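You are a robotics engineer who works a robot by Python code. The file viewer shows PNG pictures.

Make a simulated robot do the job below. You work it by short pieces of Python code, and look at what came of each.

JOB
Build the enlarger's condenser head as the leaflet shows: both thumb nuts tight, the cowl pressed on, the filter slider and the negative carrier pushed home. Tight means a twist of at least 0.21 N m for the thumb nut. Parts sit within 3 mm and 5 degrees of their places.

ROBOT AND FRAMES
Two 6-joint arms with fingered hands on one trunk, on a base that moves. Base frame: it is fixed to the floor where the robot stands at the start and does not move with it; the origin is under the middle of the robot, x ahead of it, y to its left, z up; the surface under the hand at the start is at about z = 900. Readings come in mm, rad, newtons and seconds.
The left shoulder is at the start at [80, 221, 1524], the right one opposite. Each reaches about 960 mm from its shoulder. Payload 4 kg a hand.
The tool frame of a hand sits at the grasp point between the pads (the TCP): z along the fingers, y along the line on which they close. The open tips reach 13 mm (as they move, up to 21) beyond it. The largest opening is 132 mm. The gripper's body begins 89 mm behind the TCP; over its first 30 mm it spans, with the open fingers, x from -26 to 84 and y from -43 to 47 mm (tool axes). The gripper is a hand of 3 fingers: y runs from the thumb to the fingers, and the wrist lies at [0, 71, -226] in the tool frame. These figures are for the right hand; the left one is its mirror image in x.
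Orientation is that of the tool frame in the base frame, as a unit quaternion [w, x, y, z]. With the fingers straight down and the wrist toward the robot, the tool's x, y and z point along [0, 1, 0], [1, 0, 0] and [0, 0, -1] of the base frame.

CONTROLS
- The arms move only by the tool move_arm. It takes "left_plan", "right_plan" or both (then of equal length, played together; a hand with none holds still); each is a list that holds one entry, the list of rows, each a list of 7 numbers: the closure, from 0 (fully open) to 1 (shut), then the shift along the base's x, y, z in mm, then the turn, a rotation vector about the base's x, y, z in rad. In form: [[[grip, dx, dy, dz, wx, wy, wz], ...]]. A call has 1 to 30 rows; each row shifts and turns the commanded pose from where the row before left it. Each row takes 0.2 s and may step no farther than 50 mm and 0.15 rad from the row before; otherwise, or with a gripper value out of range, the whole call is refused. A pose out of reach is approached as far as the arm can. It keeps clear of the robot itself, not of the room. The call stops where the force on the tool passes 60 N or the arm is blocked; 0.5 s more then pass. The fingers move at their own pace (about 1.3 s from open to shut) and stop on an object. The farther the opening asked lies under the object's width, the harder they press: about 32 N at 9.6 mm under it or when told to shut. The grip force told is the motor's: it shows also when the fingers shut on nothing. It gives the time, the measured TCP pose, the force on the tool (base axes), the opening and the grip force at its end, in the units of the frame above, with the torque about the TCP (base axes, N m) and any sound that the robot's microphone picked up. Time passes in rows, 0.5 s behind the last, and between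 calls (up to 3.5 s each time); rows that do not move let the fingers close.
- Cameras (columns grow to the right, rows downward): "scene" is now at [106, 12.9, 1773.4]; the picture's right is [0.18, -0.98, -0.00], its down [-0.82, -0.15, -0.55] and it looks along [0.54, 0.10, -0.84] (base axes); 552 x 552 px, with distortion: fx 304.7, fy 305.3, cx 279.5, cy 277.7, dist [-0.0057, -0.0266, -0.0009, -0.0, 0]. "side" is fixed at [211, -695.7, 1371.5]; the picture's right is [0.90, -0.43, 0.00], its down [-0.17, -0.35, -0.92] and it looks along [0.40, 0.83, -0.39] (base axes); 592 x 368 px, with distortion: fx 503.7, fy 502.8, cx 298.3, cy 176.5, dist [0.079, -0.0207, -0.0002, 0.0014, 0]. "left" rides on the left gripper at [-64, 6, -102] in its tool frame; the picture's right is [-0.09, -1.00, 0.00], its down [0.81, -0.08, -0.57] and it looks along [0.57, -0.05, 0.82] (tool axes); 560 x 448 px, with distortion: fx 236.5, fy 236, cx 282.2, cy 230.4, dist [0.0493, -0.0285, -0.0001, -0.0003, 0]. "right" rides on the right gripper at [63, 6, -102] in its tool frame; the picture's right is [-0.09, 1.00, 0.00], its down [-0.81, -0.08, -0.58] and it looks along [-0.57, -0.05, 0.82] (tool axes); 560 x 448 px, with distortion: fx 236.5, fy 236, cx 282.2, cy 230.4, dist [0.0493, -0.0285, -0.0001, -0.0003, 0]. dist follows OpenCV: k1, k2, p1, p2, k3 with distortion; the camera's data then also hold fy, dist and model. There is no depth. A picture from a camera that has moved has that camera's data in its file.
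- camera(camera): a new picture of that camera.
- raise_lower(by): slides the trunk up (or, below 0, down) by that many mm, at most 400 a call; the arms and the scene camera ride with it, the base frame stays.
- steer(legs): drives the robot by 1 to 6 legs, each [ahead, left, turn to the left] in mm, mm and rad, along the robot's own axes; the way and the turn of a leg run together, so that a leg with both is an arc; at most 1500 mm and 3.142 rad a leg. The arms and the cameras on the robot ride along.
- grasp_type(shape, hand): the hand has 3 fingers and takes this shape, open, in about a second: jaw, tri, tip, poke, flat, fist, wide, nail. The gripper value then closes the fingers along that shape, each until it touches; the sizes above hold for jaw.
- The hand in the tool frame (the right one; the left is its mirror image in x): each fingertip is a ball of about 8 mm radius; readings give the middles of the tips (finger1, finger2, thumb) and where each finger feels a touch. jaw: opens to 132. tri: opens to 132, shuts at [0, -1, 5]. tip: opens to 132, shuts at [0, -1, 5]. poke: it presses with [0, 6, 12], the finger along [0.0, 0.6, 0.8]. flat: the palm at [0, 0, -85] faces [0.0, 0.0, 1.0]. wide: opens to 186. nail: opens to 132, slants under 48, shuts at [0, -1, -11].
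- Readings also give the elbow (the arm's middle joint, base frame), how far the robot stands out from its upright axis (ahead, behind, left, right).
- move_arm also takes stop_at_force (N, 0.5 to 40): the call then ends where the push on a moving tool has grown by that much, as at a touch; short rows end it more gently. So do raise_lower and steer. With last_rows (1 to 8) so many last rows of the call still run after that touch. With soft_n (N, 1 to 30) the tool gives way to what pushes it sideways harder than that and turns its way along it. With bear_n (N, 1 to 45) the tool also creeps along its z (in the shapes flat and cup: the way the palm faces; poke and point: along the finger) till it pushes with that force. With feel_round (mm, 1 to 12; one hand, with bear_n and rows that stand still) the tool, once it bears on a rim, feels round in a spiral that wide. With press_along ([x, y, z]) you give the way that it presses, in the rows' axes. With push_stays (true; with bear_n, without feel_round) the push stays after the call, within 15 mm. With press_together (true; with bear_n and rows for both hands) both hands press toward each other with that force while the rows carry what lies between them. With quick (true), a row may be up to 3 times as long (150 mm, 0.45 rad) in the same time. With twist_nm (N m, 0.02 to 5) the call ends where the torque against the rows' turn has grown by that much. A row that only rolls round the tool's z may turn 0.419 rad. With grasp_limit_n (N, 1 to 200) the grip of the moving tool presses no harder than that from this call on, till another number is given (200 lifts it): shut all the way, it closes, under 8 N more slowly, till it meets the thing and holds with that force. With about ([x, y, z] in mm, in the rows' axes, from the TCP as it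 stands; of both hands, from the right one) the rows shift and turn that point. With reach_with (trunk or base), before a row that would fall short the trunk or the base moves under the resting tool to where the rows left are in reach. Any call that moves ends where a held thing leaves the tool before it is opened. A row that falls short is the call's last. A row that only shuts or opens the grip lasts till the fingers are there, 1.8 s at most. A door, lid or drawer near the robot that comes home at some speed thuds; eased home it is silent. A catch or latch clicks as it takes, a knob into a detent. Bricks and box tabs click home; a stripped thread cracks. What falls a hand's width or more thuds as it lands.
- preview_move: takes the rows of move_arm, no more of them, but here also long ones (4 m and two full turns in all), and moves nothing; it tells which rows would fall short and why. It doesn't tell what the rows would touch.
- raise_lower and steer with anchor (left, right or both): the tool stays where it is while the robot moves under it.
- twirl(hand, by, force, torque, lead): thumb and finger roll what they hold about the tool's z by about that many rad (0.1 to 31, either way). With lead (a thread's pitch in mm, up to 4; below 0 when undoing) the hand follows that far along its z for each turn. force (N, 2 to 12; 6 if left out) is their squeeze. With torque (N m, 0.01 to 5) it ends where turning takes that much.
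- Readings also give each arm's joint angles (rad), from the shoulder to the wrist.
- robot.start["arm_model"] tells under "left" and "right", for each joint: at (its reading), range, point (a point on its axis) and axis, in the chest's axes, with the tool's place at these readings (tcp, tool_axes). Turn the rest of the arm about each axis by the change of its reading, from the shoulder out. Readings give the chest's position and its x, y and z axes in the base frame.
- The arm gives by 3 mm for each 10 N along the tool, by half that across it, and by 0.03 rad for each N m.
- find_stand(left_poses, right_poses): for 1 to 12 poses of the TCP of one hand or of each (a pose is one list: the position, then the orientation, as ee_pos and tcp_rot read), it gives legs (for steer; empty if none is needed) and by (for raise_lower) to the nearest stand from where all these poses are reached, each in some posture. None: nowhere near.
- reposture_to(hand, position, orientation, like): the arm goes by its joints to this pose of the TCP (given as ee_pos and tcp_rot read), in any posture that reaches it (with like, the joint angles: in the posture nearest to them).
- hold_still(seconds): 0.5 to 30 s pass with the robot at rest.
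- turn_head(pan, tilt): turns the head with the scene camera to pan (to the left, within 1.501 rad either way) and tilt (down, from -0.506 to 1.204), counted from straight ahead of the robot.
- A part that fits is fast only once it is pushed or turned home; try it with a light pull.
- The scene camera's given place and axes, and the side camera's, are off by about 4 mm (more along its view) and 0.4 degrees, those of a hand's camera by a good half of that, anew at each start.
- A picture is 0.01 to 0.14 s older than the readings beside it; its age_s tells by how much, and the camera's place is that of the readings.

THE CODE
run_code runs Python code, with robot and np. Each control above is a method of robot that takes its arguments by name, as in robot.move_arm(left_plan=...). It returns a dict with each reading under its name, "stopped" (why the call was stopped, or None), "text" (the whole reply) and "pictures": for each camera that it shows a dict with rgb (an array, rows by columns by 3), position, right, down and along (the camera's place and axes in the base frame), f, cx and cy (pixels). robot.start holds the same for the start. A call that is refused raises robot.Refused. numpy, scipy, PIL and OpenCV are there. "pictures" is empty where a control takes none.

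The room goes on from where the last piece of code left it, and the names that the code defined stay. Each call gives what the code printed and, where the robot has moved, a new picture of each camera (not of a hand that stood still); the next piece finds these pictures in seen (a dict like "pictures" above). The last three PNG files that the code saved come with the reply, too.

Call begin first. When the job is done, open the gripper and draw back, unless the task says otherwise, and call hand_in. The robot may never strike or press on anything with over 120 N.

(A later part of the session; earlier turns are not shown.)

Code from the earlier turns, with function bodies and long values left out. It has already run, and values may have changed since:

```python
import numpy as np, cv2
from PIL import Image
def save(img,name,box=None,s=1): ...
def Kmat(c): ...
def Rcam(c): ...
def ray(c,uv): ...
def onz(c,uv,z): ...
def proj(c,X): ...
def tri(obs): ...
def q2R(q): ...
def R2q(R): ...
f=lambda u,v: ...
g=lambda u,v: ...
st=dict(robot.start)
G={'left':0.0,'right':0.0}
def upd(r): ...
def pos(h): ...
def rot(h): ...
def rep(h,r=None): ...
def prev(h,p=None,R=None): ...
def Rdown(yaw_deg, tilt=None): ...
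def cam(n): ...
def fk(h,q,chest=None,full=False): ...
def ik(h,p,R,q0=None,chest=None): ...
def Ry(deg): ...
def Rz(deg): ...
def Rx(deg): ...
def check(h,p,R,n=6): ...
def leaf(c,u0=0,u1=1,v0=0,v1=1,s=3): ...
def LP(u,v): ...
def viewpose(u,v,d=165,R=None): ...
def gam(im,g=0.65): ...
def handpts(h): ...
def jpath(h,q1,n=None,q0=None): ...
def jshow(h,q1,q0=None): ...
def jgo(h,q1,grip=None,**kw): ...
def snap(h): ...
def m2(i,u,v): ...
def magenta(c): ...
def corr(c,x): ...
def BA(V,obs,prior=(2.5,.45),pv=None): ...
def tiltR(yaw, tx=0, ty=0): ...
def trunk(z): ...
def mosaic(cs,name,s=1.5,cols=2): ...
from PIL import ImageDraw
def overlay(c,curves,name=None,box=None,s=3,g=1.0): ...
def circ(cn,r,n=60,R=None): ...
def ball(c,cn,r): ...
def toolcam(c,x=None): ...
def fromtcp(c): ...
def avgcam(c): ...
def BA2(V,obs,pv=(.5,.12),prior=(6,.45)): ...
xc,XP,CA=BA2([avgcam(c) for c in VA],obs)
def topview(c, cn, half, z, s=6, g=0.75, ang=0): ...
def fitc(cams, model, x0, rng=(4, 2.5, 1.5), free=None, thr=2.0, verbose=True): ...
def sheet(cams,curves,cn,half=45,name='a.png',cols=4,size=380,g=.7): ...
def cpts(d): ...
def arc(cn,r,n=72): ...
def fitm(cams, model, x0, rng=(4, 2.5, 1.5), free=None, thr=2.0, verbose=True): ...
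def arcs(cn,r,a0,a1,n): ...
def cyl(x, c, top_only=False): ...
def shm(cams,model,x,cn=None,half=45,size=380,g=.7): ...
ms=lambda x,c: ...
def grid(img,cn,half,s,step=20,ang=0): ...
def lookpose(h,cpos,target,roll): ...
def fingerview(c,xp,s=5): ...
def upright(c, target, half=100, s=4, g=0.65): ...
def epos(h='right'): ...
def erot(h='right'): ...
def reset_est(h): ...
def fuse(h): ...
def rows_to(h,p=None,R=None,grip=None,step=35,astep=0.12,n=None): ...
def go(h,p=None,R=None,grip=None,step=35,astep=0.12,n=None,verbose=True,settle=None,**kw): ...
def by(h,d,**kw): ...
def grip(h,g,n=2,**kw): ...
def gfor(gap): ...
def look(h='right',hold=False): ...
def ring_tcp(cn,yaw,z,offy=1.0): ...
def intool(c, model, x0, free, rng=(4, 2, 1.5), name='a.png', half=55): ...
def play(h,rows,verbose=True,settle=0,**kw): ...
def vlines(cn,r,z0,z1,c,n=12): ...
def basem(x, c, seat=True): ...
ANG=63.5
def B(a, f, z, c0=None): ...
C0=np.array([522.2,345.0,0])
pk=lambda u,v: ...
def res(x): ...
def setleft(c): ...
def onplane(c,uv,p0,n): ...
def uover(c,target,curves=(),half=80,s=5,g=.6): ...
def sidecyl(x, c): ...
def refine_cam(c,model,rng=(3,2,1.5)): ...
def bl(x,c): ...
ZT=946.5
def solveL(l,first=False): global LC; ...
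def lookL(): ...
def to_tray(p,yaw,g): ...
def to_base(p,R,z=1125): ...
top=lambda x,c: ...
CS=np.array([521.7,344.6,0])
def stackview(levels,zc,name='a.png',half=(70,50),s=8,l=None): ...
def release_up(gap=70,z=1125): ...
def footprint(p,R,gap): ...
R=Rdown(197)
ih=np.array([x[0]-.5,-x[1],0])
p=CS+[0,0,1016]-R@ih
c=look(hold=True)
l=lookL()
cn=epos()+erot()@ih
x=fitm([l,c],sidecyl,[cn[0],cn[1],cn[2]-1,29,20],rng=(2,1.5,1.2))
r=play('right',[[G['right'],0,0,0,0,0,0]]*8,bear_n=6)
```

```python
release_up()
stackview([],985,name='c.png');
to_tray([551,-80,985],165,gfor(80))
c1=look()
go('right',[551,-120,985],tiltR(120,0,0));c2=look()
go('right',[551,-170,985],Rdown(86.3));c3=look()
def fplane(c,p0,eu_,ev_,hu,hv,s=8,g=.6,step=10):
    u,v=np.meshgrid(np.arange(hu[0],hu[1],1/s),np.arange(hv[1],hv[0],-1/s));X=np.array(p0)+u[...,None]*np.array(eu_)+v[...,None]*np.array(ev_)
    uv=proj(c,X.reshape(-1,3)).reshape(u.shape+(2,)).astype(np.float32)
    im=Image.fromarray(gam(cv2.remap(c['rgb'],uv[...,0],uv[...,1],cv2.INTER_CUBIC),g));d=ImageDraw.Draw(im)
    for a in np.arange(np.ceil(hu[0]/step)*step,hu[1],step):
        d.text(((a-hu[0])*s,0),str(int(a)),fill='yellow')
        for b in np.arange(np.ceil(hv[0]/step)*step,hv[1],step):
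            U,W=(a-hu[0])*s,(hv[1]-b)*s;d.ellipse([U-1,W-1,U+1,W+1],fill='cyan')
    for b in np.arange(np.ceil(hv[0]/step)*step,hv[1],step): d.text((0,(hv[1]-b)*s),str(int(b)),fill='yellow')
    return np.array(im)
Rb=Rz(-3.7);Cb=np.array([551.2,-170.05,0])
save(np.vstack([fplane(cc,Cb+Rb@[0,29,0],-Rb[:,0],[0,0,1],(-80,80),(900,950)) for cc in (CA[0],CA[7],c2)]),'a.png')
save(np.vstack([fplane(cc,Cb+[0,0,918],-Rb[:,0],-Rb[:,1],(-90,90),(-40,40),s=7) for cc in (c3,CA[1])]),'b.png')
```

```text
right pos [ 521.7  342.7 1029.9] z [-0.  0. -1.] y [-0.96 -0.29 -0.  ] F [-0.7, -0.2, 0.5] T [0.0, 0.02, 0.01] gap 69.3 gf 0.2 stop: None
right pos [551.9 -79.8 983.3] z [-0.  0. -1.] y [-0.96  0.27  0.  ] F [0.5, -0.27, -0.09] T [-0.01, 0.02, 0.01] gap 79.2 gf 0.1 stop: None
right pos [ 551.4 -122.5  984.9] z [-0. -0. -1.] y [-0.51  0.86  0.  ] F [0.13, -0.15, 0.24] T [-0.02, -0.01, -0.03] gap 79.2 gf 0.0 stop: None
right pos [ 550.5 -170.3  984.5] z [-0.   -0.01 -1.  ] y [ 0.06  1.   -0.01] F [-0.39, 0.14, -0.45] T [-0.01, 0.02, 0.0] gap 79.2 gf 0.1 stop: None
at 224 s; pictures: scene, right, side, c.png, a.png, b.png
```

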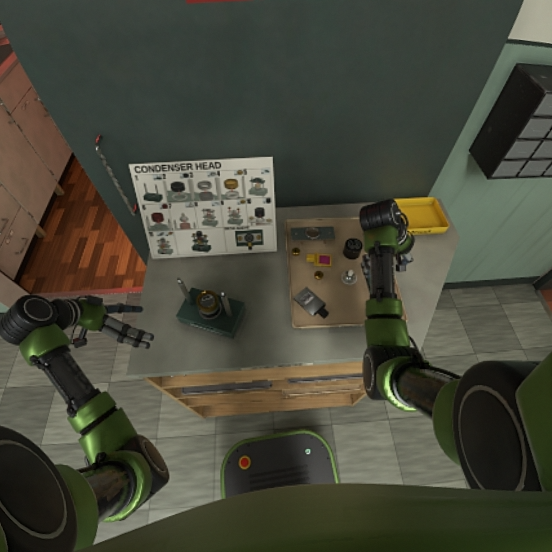

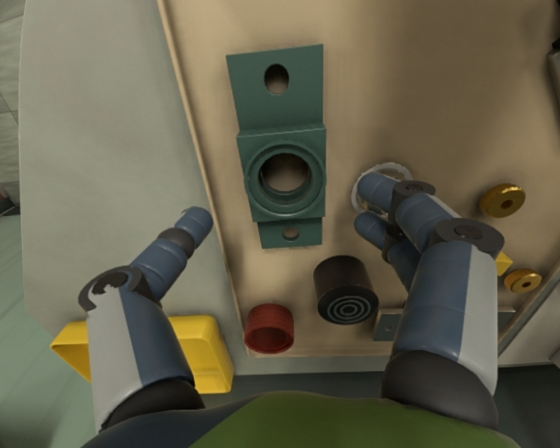

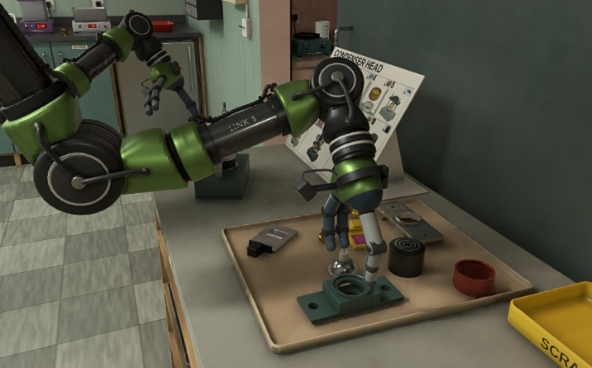

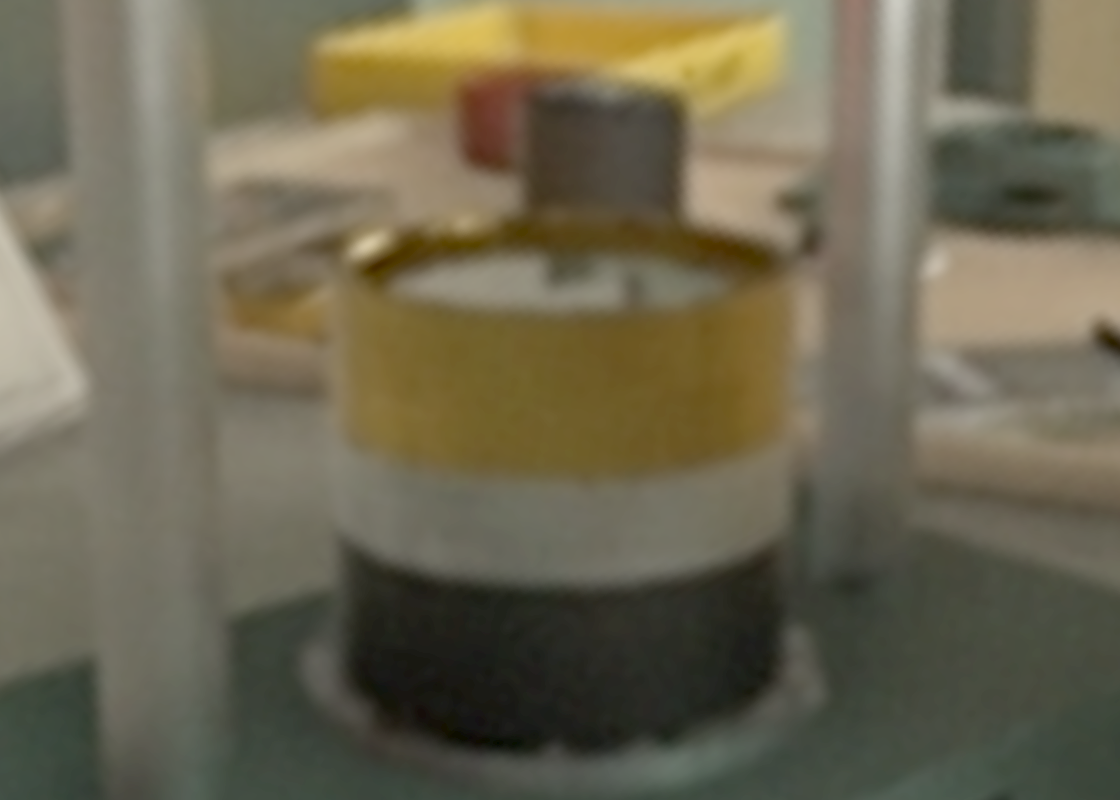

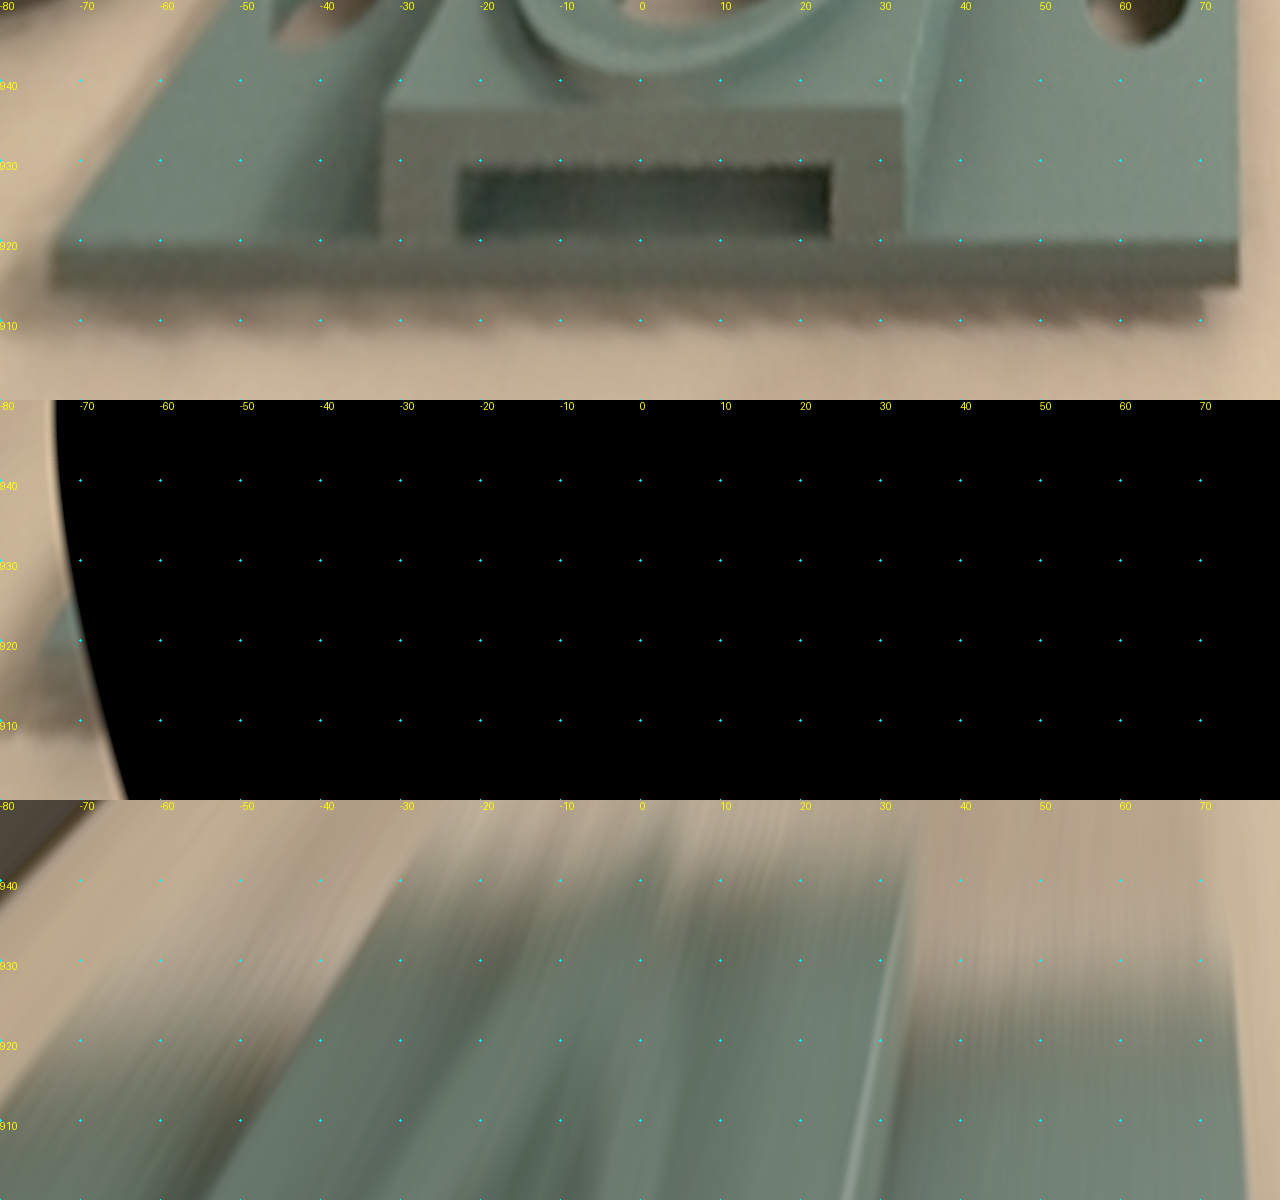

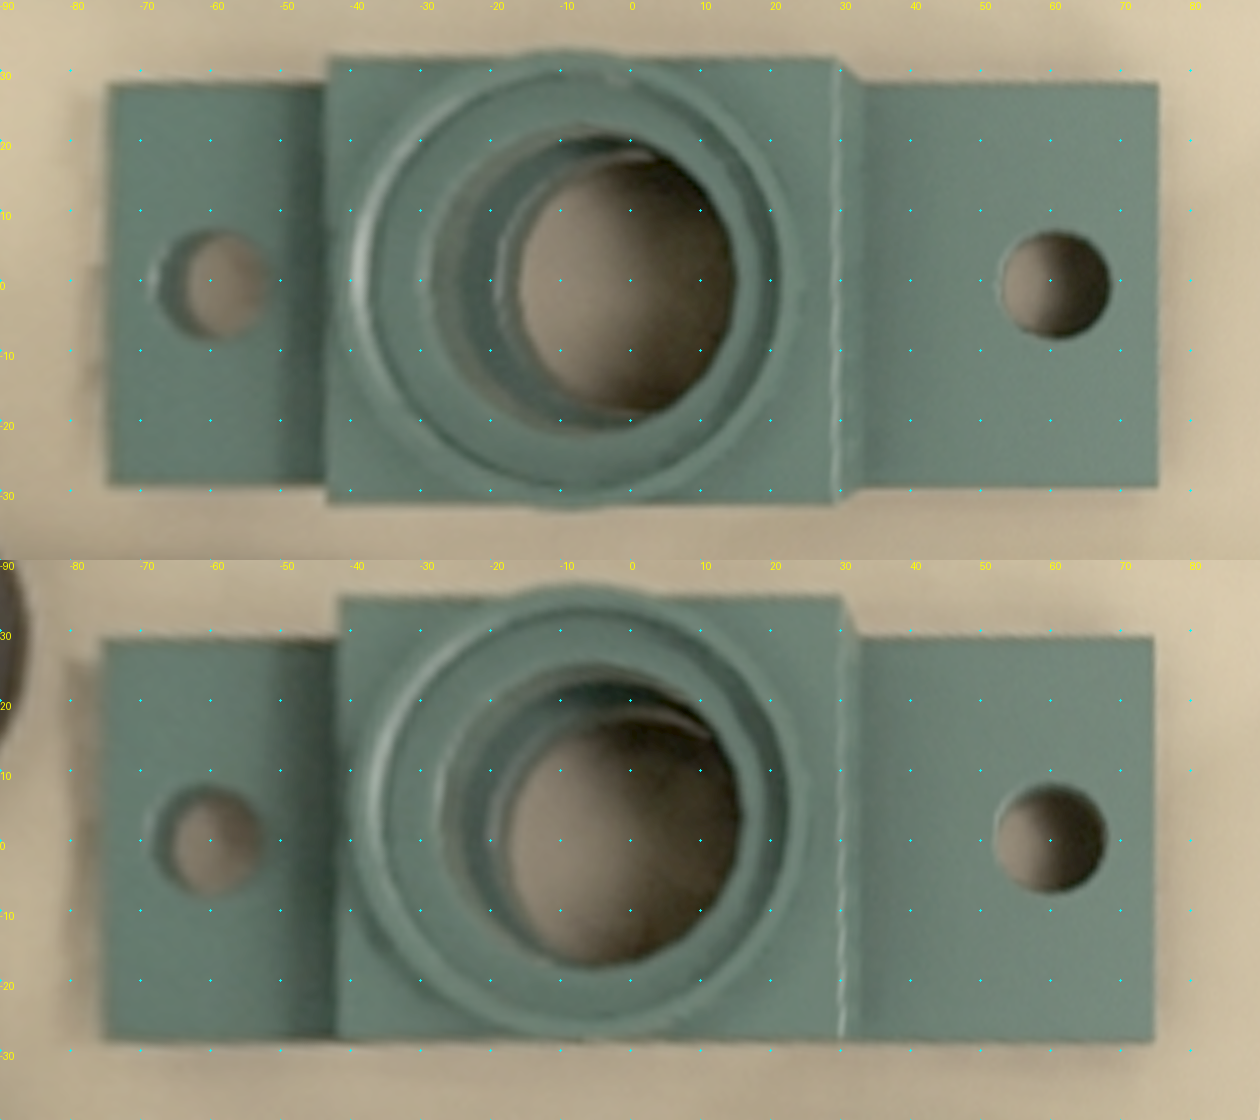

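```python
def bridgem(x,c):
    # cx,cy,z(plate top),ang,(tilt about long axis, tilt about short axis)
    R=Rz(x[3])@Rx(x[4])@Ry(x[5]);T=np.array(x[:3]);W=lambda P_:T+np.array(P_,float)@R.T
    out=[]
    for s in(-1,1):
        out+=[W(np.linspace([s*75,-27,0],[s*75,27,0],16)),W(circ([s*60,0,0],7.9,24))]
        for t in(-1,1): out.append(W(np.linspace([s*73,t*29,0],[s*(36 if s>0 else 50),t*29,0],10)))
        out.append(W(np.linspace([-31,s*29,17],[31,s*29,17],14)))
    out.append(W(np.linspace([-33,-27,17],[-33,27,17],14)))
    return out
xg=fitm([c3],bridgem,[551.2,-170,918.5,176.3,0,0],free=[0,1,2,3],rng=(3,2,1.5))
R=Rdown(xg[3]-90);p=np.r_[xg[:2],960]
go('right',p,R,grip=gfor(70));p[2]=935.8
r=go('right',p,R,step=3,stop_at_force=3)
c=look();x,ct,i1=intool(c,bridgem,[0,0,-17.5,0,0,0],[0,1,2,3],rng=(3,2,1.5),half=90)
r=grip('right',gfor(44),n=3,grasp_limit_n=20);print(st['right_fingertips'],r.get('right_touch'))
by('right',[0,0,10],step=4);r=by('right',[0,0,50],step=15);print(st['right_fingertips'],r.get('right_touch'))
c=look();xh,ct,i2=intool(c,bridgem,x,[0,1,2,3,4,5],rng=(3,2,1.5),half=90)
mosaic([i1,i2],'a.png',1,2)
```

```text
fit [ 550.75 -169.4   918.52  176.26    0.      0.  ] rms 0.23
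right pos [ 551.8 -170.2  959.4] z [-0.  0. -1.] y [ 0.06  1.   -0.  ] F [0.3, -0.24, -0.01] T [0.01, 0.03, 0.01] gap 69.4 gf 0.1 stop: None
right pos [ 551.3 -169.3  936.2] z [-0.  0. -1.] y [ 0.06  1.   -0.  ] F [-0.5, -1.1, 0.2] T [0.0, 0.01, 0.03] gap 69.7 gf 0.0 stop: None
fit [ -0.03   0.29 -17.46  -0.07   0.     0.  ] rms 0.27
right pos [ 551.3 -169.5  935.7] z [-0.  0. -1.] y [ 0.06  1.   -0.  ] F [-0.15, 0.07, 0.09] T [0.04, 0.03, -0.01] gap 53.1 gf 20.2 stop: None
[[11.9, 34.5, 4.8], [-11.9, 34.7, 4.1], [0.6, -34.1, 2.2]] [[11.8, 29.4, 4.5], [-12.4, 29.8, 5.0], [1.0, -28.3, 3.3]]
right pos [ 552.6 -170.2  945.6] z [-0.  0. -1.] y [ 0.06  1.   -0.  ] F [-0.46, 0.09, -1.97] T [0.01, -0.03, 0.01] gap 53.1 gf 19.9 stop: None
right pos [ 550.2 -170.8  995.2] z [-0.  0. -1.] y [ 0.06  1.   -0.  ] F [-0.31, -0.32, -1.02] T [-0.01, 0.03, 0.02] gap 53.1 gf 20.1 stop: None
[[11.9, 34.5, 4.8], [-11.9, 34.7, 4.1], [0.6, -34.1, 2.2]] [[11.6, 30.3, 6.2], [-11.8, 29.6, 4.4], [-0.5, -27.9, 2.2]]
fit [  0.07  -0.1  -16.73   0.03   0.66   0.32] rms 0.32
at 231 s; pictures: scene, right, side, a.png
```

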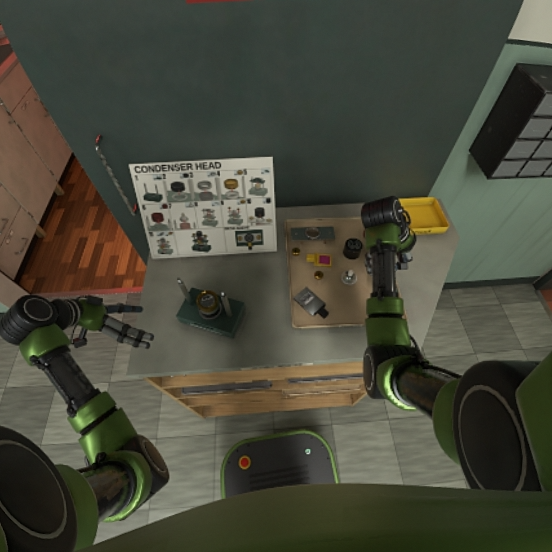

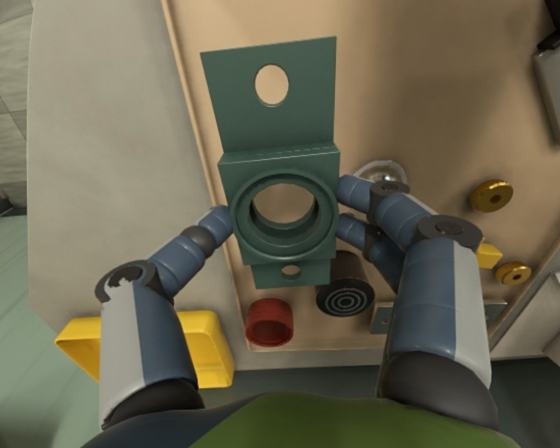

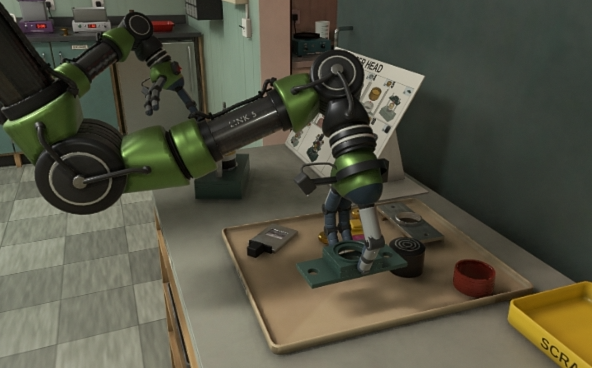

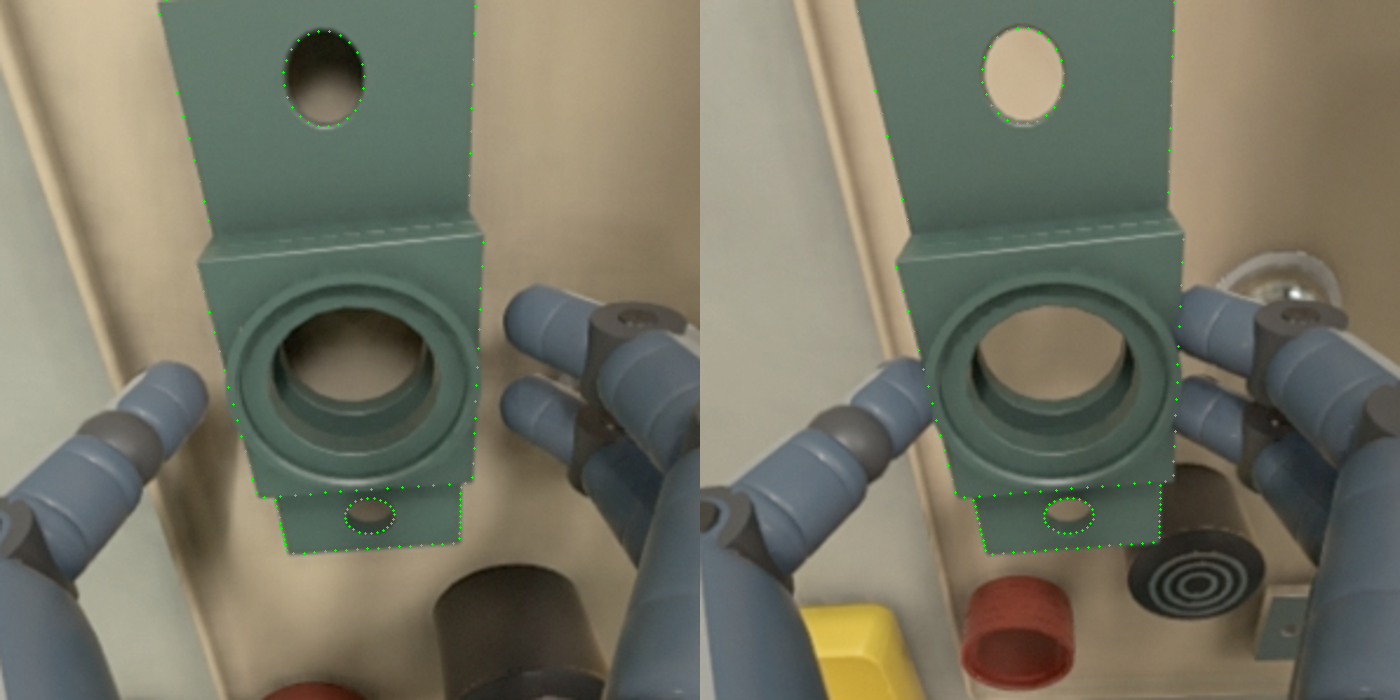

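```python
go('right',[555,-120,1060],Rdown(110),step=25,verbose=False,settle=0)
R=Rdown(153.4);ih=np.array([xh[0],-xh[1],0])
p=CS+[0,0,1112]-R@ih
to_base(p,R,z=1130)
r=go('right',p,R,step=3,stop_at_force=3)
c=look(hold=True);l=lookL()
def posts_curves(c,c0=None):
    out=[]
    for s_ in(-1,1): out+=[circ(B(60*s_,0,1062,c0),7,24),circ(B(60*s_,0,1081,c0),3,12)]
    return out
x1=fitm([c],lambda x,c:basem(x,c,False),[C0[0],C0[1],ZT,ANG,85,50,947.5,33.7,7,60],free=[0,1,3],rng=(3,2,1.5))
save(overlay(c,[(np.vstack(posts_curves(c)),'red')],box=(190,20,370,310),s=4,g=.6),'a.png')
save(uover(l,C0+[0,0,1070],[(np.vstack(posts_curves(c)),'red')],half=(100,60),s=6),'b.png')
```

```text
right pos [ 520.7  345.6 1130.8] z [-0. -0. -1.] y [-0.9   0.45 -0.  ] F [0.27, 0.39, -2.11] T [-0.01, 0.05, 0.03] gap 53.1 gf 20.0 stop: None
right pos [ 522.7  345.1 1111.8] z [-0. -0. -1.] y [-0.9   0.45  0.  ] F [0.8, -0.8, -1.5] T [0.0, -0.02, 0.0] gap 53.1 gf 20.0 stop: None
fit [522.58 344.01 946.5   63.26  85.    50.   947.5   33.7    7.    60.  ] rms 0.22
at 241 s; pictures: scene, right, side, a.png, b.png
```

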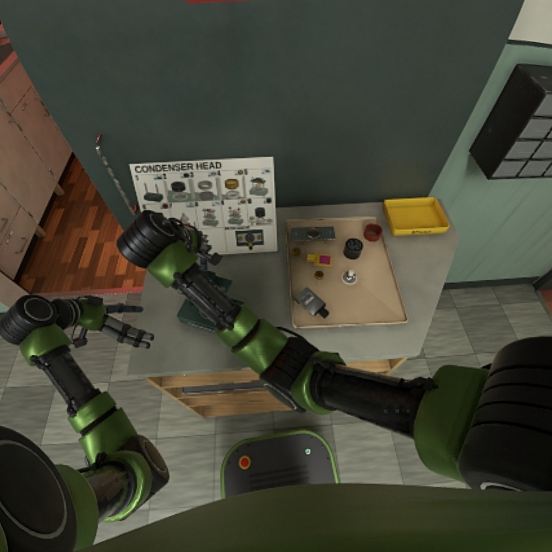

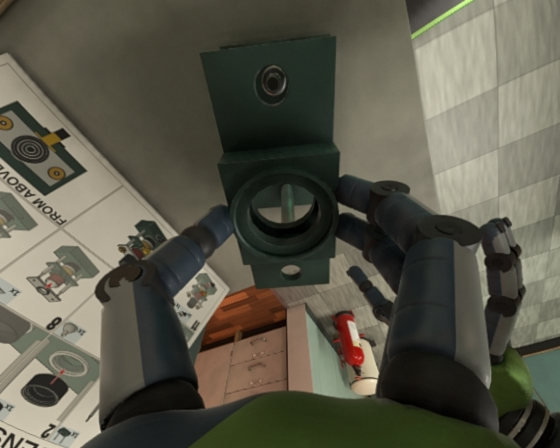

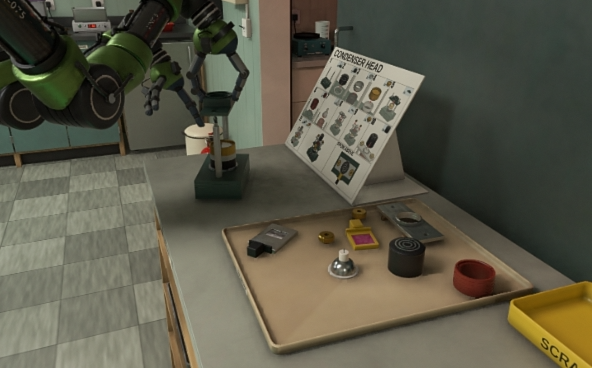

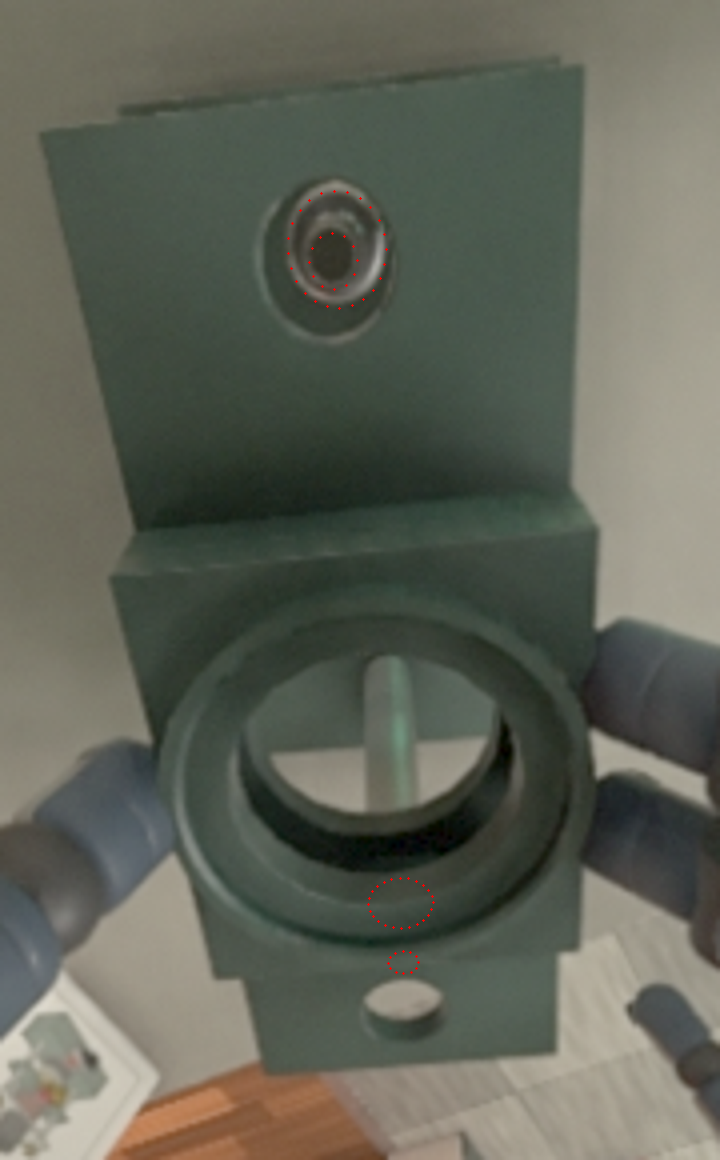

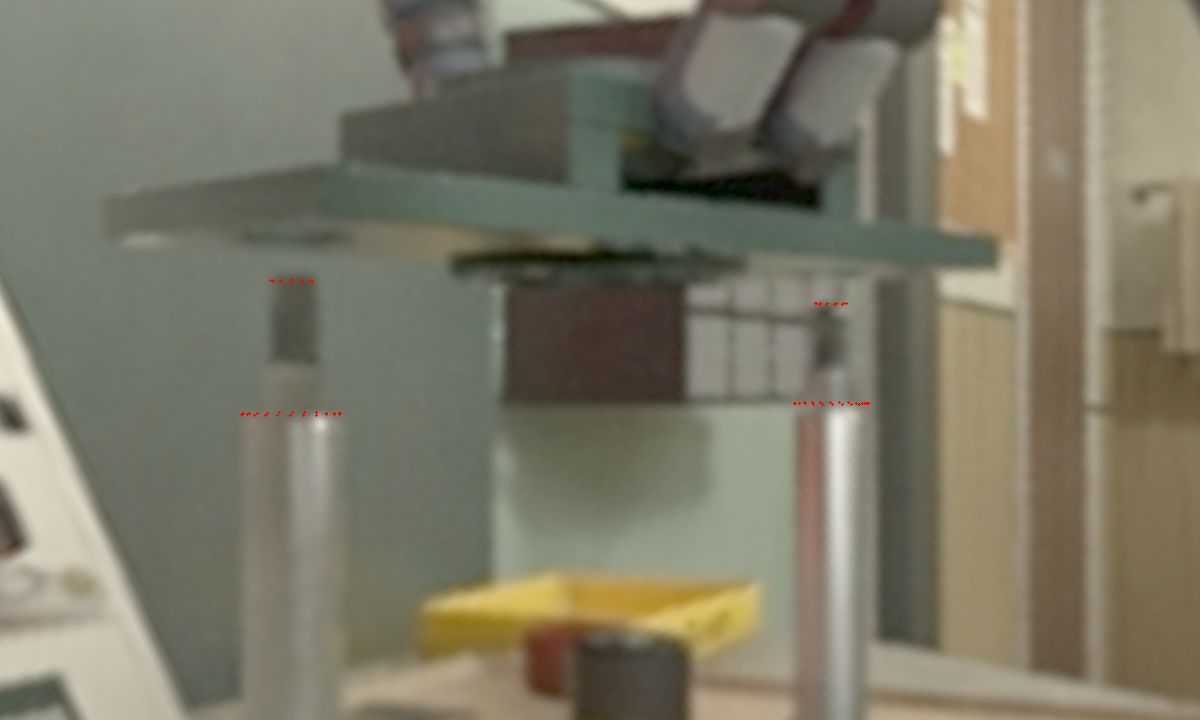

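```python
ua=Rz(ANG)[:,0];uf=Rz(ANG)[:,1]
by('right',-0.8*ua,verbose=False)
r=go('right',np.r_[epos()[:2],1088],step=2,stop_at_force=3)
c=look(hold=True);l=lookL()
x,ct,i2=intool(c,bridgem,xh,[0,1,2,3,4,5],rng=(2,1.5),half=90,name=None)
a=fplane(ct,[60,0,x[2]-9],[0,1,0],[-1,0,0],(-15,15),(-15,15),s=20,step=5)
b=fplane(ct,[-60,0,x[2]],[0,1,0],[-1,0,0],(-15,15),(-15,15),s=20,step=5)
a0=fplane(ct,[60,0,x[2]],[0,1,0],[-1,0,0],(-15,15),(-15,15),s=20,step=5)
save(np.hstack([a0,a,b]),'a.png')
save(uover(l,C0+[0,0,1070],[],half=(100,40),s=7),'b.png')
```

```text
right pos [ 521.4  344.3 1085.9] z [-0. -0. -1.] y [-0.9   0.45  0.  ] F [0.3, 0.0, -1.6] T [0.04, -0.01, -0.01] gap 52.8 gf 19.8 stop: None
fit [  0.23   0.6  -16.65   0.01   0.01   0.2 ] rms 0.43
at 246 s; pictures: scene, right, side, a.png, b.png
```

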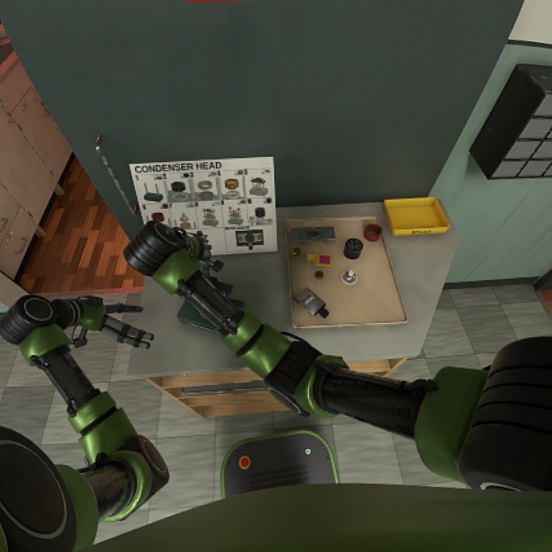

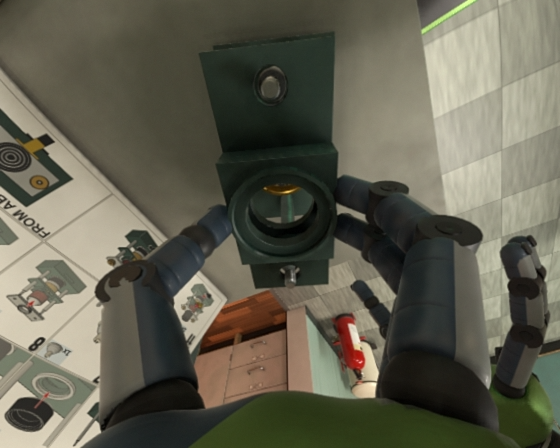

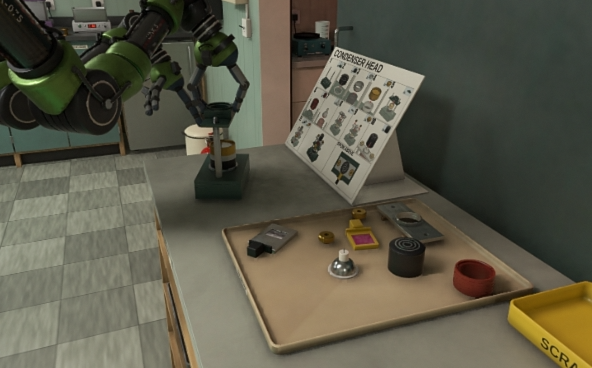

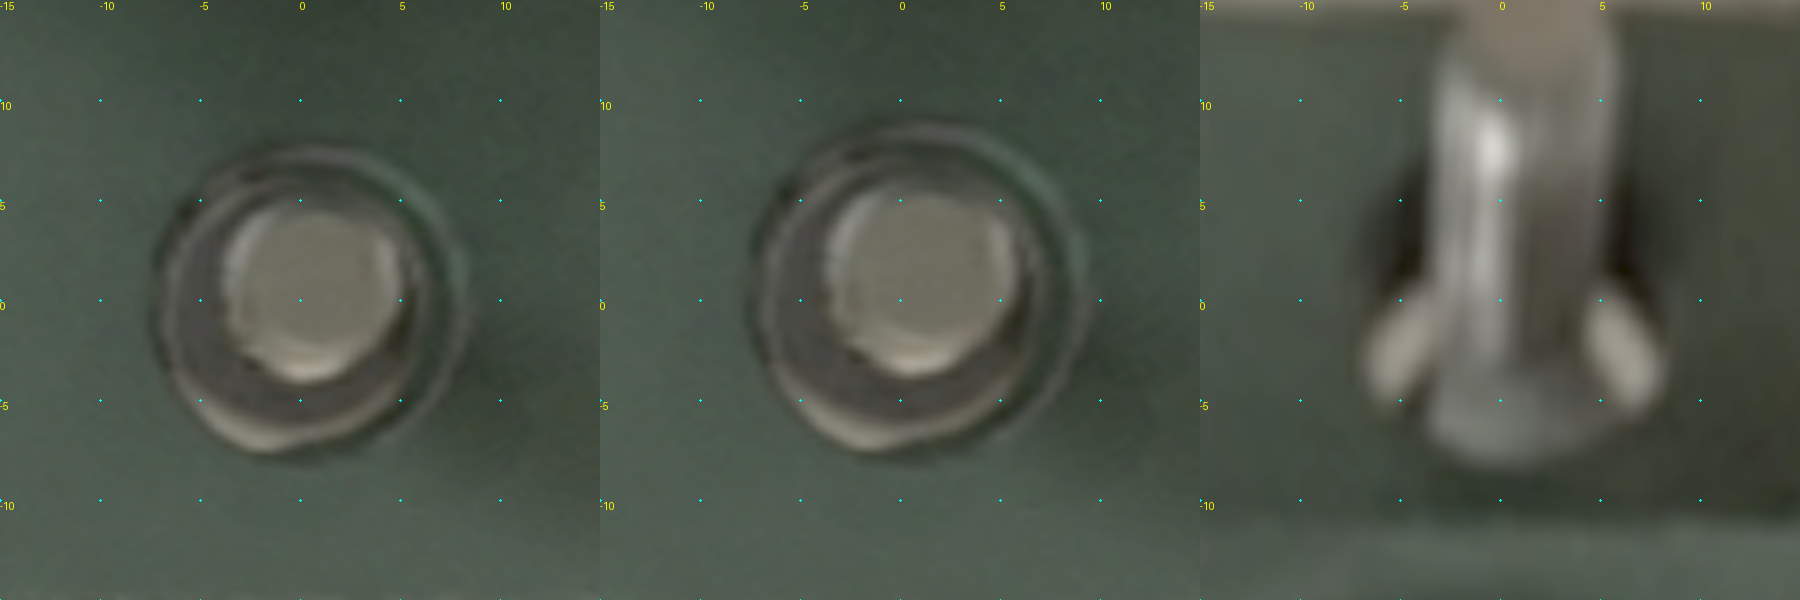

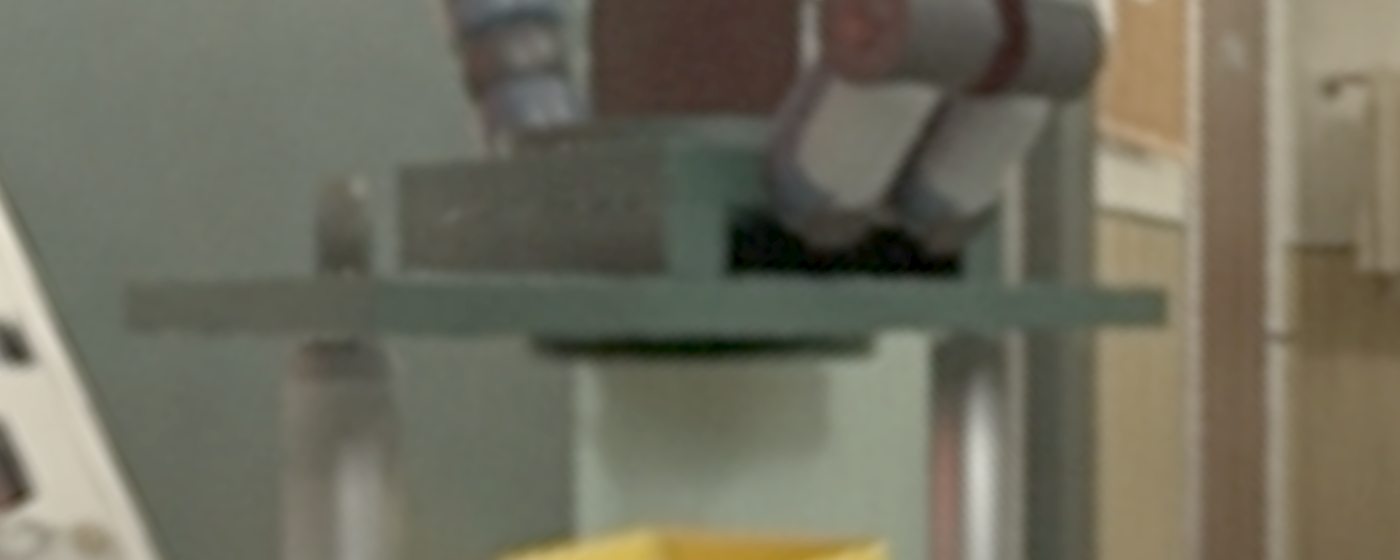

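```python
r=go('right',np.r_[epos()[:2],1070],step=1.5,stop_at_force=4)
if not r['stopped']:
    r=go('right',np.r_[epos()[:2],1036],step=3,stop_at_force=5)
stackview([(971,20),(983,12),(1003,20)],1010,half=(100,60),s=6);
```

```text
right pos [ 522.   342.  1068.7] z [-0. -0. -1.] y [-0.9   0.45  0.  ] F [0.1, 0.0, -2.6] T [-0.01, -0.01, -0.03] gap 52.8 gf 19.5 stop: None
right pos [ 521.4  342.7 1036.2] z [-0. -0. -1.] y [-0.9   0.45  0.  ] F [0.3, 0.2, -1.7] T [0.04, 0.0, -0.03] gap 52.8 gf 20.4 stop: None
at 252 s; pictures: scene, right, side, a.png
```

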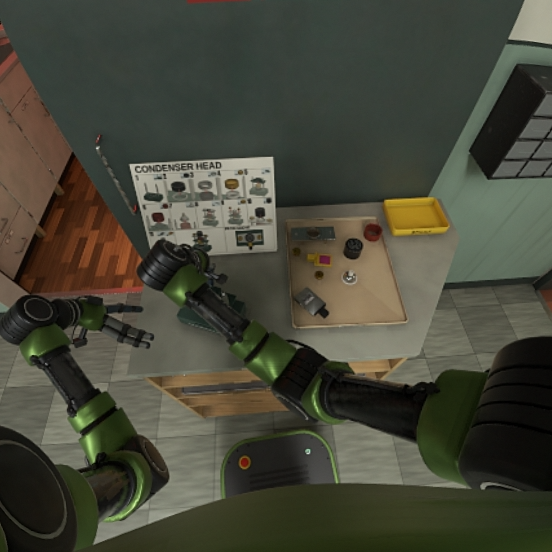

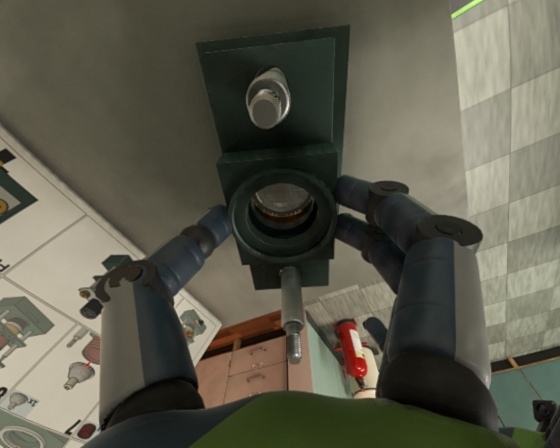

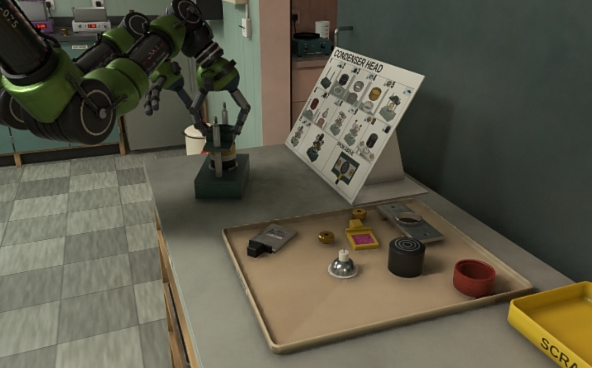

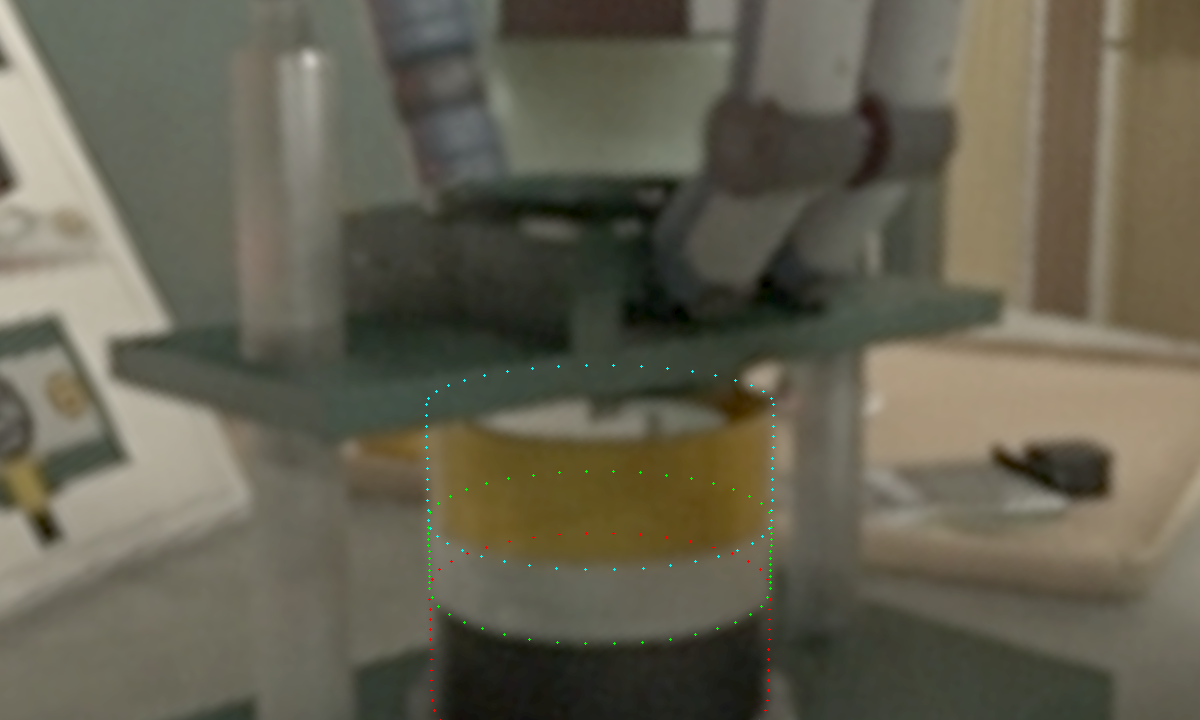

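```python
r=by('right',[0,0,-15],step=1,stop_at_force=4)
r=play('right',[[G['right'],0,0,0,0,0,0]]*8,bear_n=7)
l=lookL()
def boxc(a,f,z0,z1):
    k=[(-a,-f),(a,-f),(a,f),(-a,f)];out=[]
    for z in(z0,z1): out+=[np.linspace(B(*k[i],z),B(*k[i-1],z),15) for i in range(4)]
    return np.vstack(out)
save(uover(l,C0+[0,0,1005],[(boxc(75,29,1003,1009),'lime')],half=(100,50),s=7),'a.png')
```

```text
right pos [ 520.8  343.5 1027. ] z [-0. -0. -1.] y [-0.9   0.45 -0.  ] F [-0.4, -1.1, 0.4] T [-0.04, -0.01, -0.05] gap 52.8 gf 19.5 stop: stopped in row 12 (right hand): the force on the tool changed by as much as was asked; the commanded pose now lies on the row's line, as far along as the tool got
right pos [ 521.1  343.5 1026.5] z [-0. -0. -1.] y [-0.9   0.45  0.  ] F [-1.23, -0.66, 3.9] T [0.01, -0.01, -0.02] gap 52.8 gf 20.3 stop: None
at 256 s; pictures: scene, right, side, a.png
```

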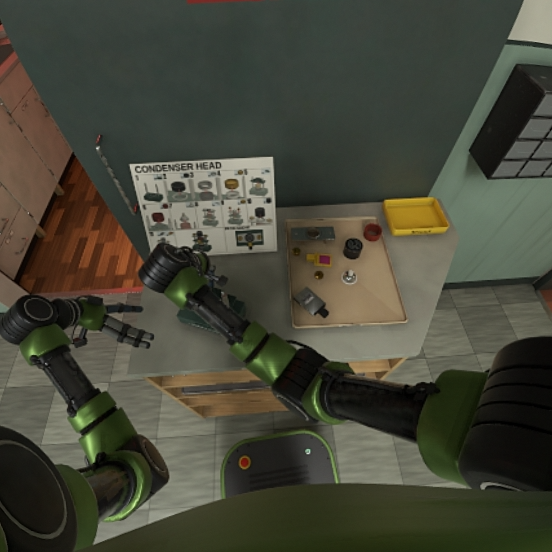

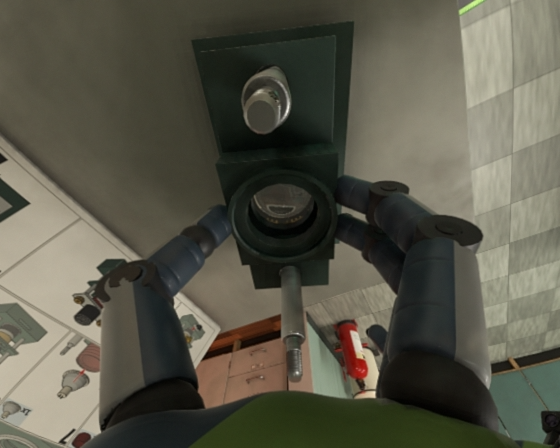

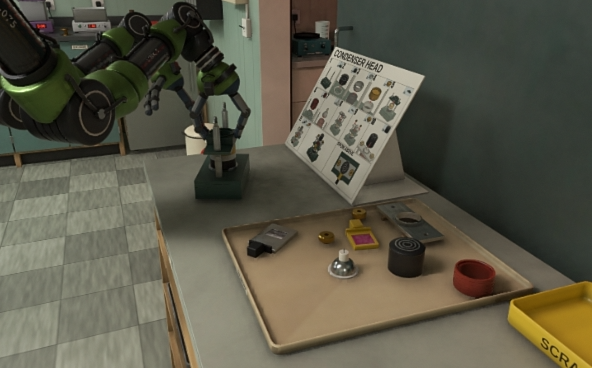

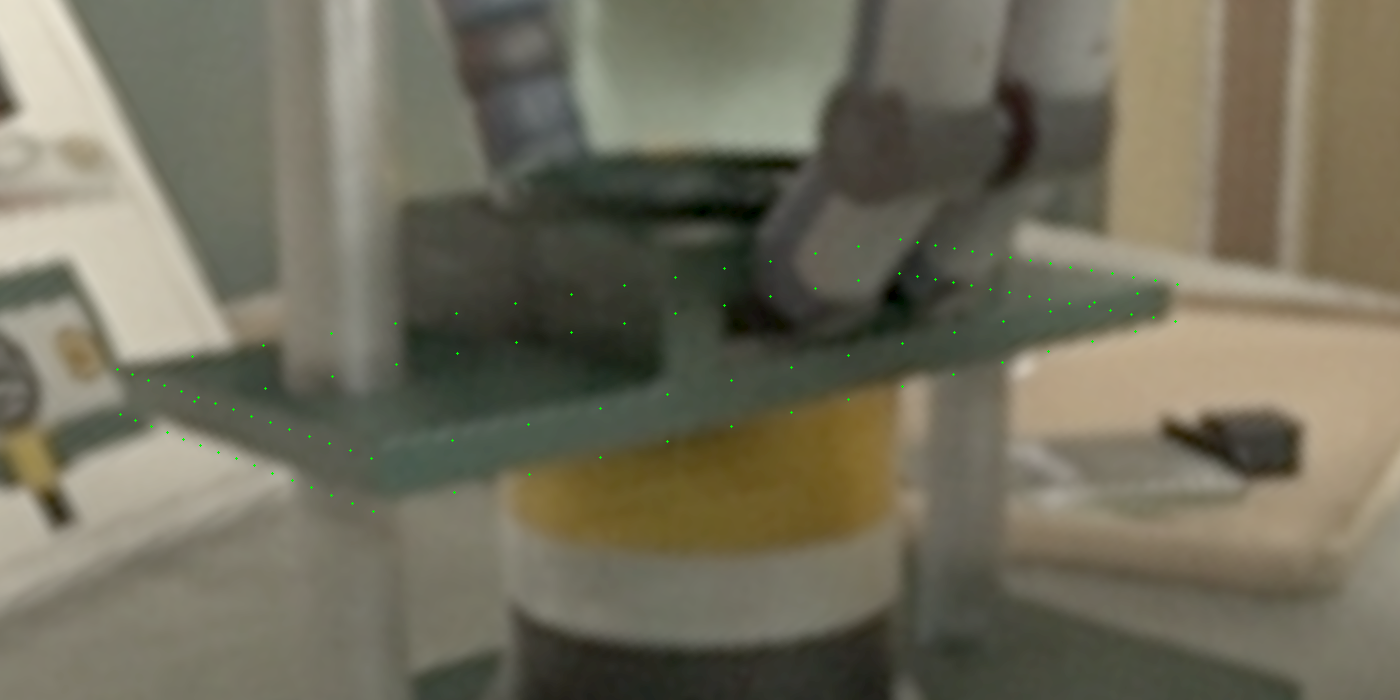

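```python
release_up(72)
l=lookL()
save(uover(l,C0+[0,0,1005],[(boxc(75,29,1003,1009),'lime'),(boxc(33,29,1009,1026),'red')],half=(100,50),s=7),'a.png')
```

```text
right pos [ 521.2  344.8 1054.5] z [-0. -0. -1.] y [-0.9   0.45  0.  ] F [0.0, 0.3, -0.4] T [0.05, 0.0, -0.02] gap 71.5 gf 0.0 stop: None
at 262 s; pictures: scene, right, side, a.png
```

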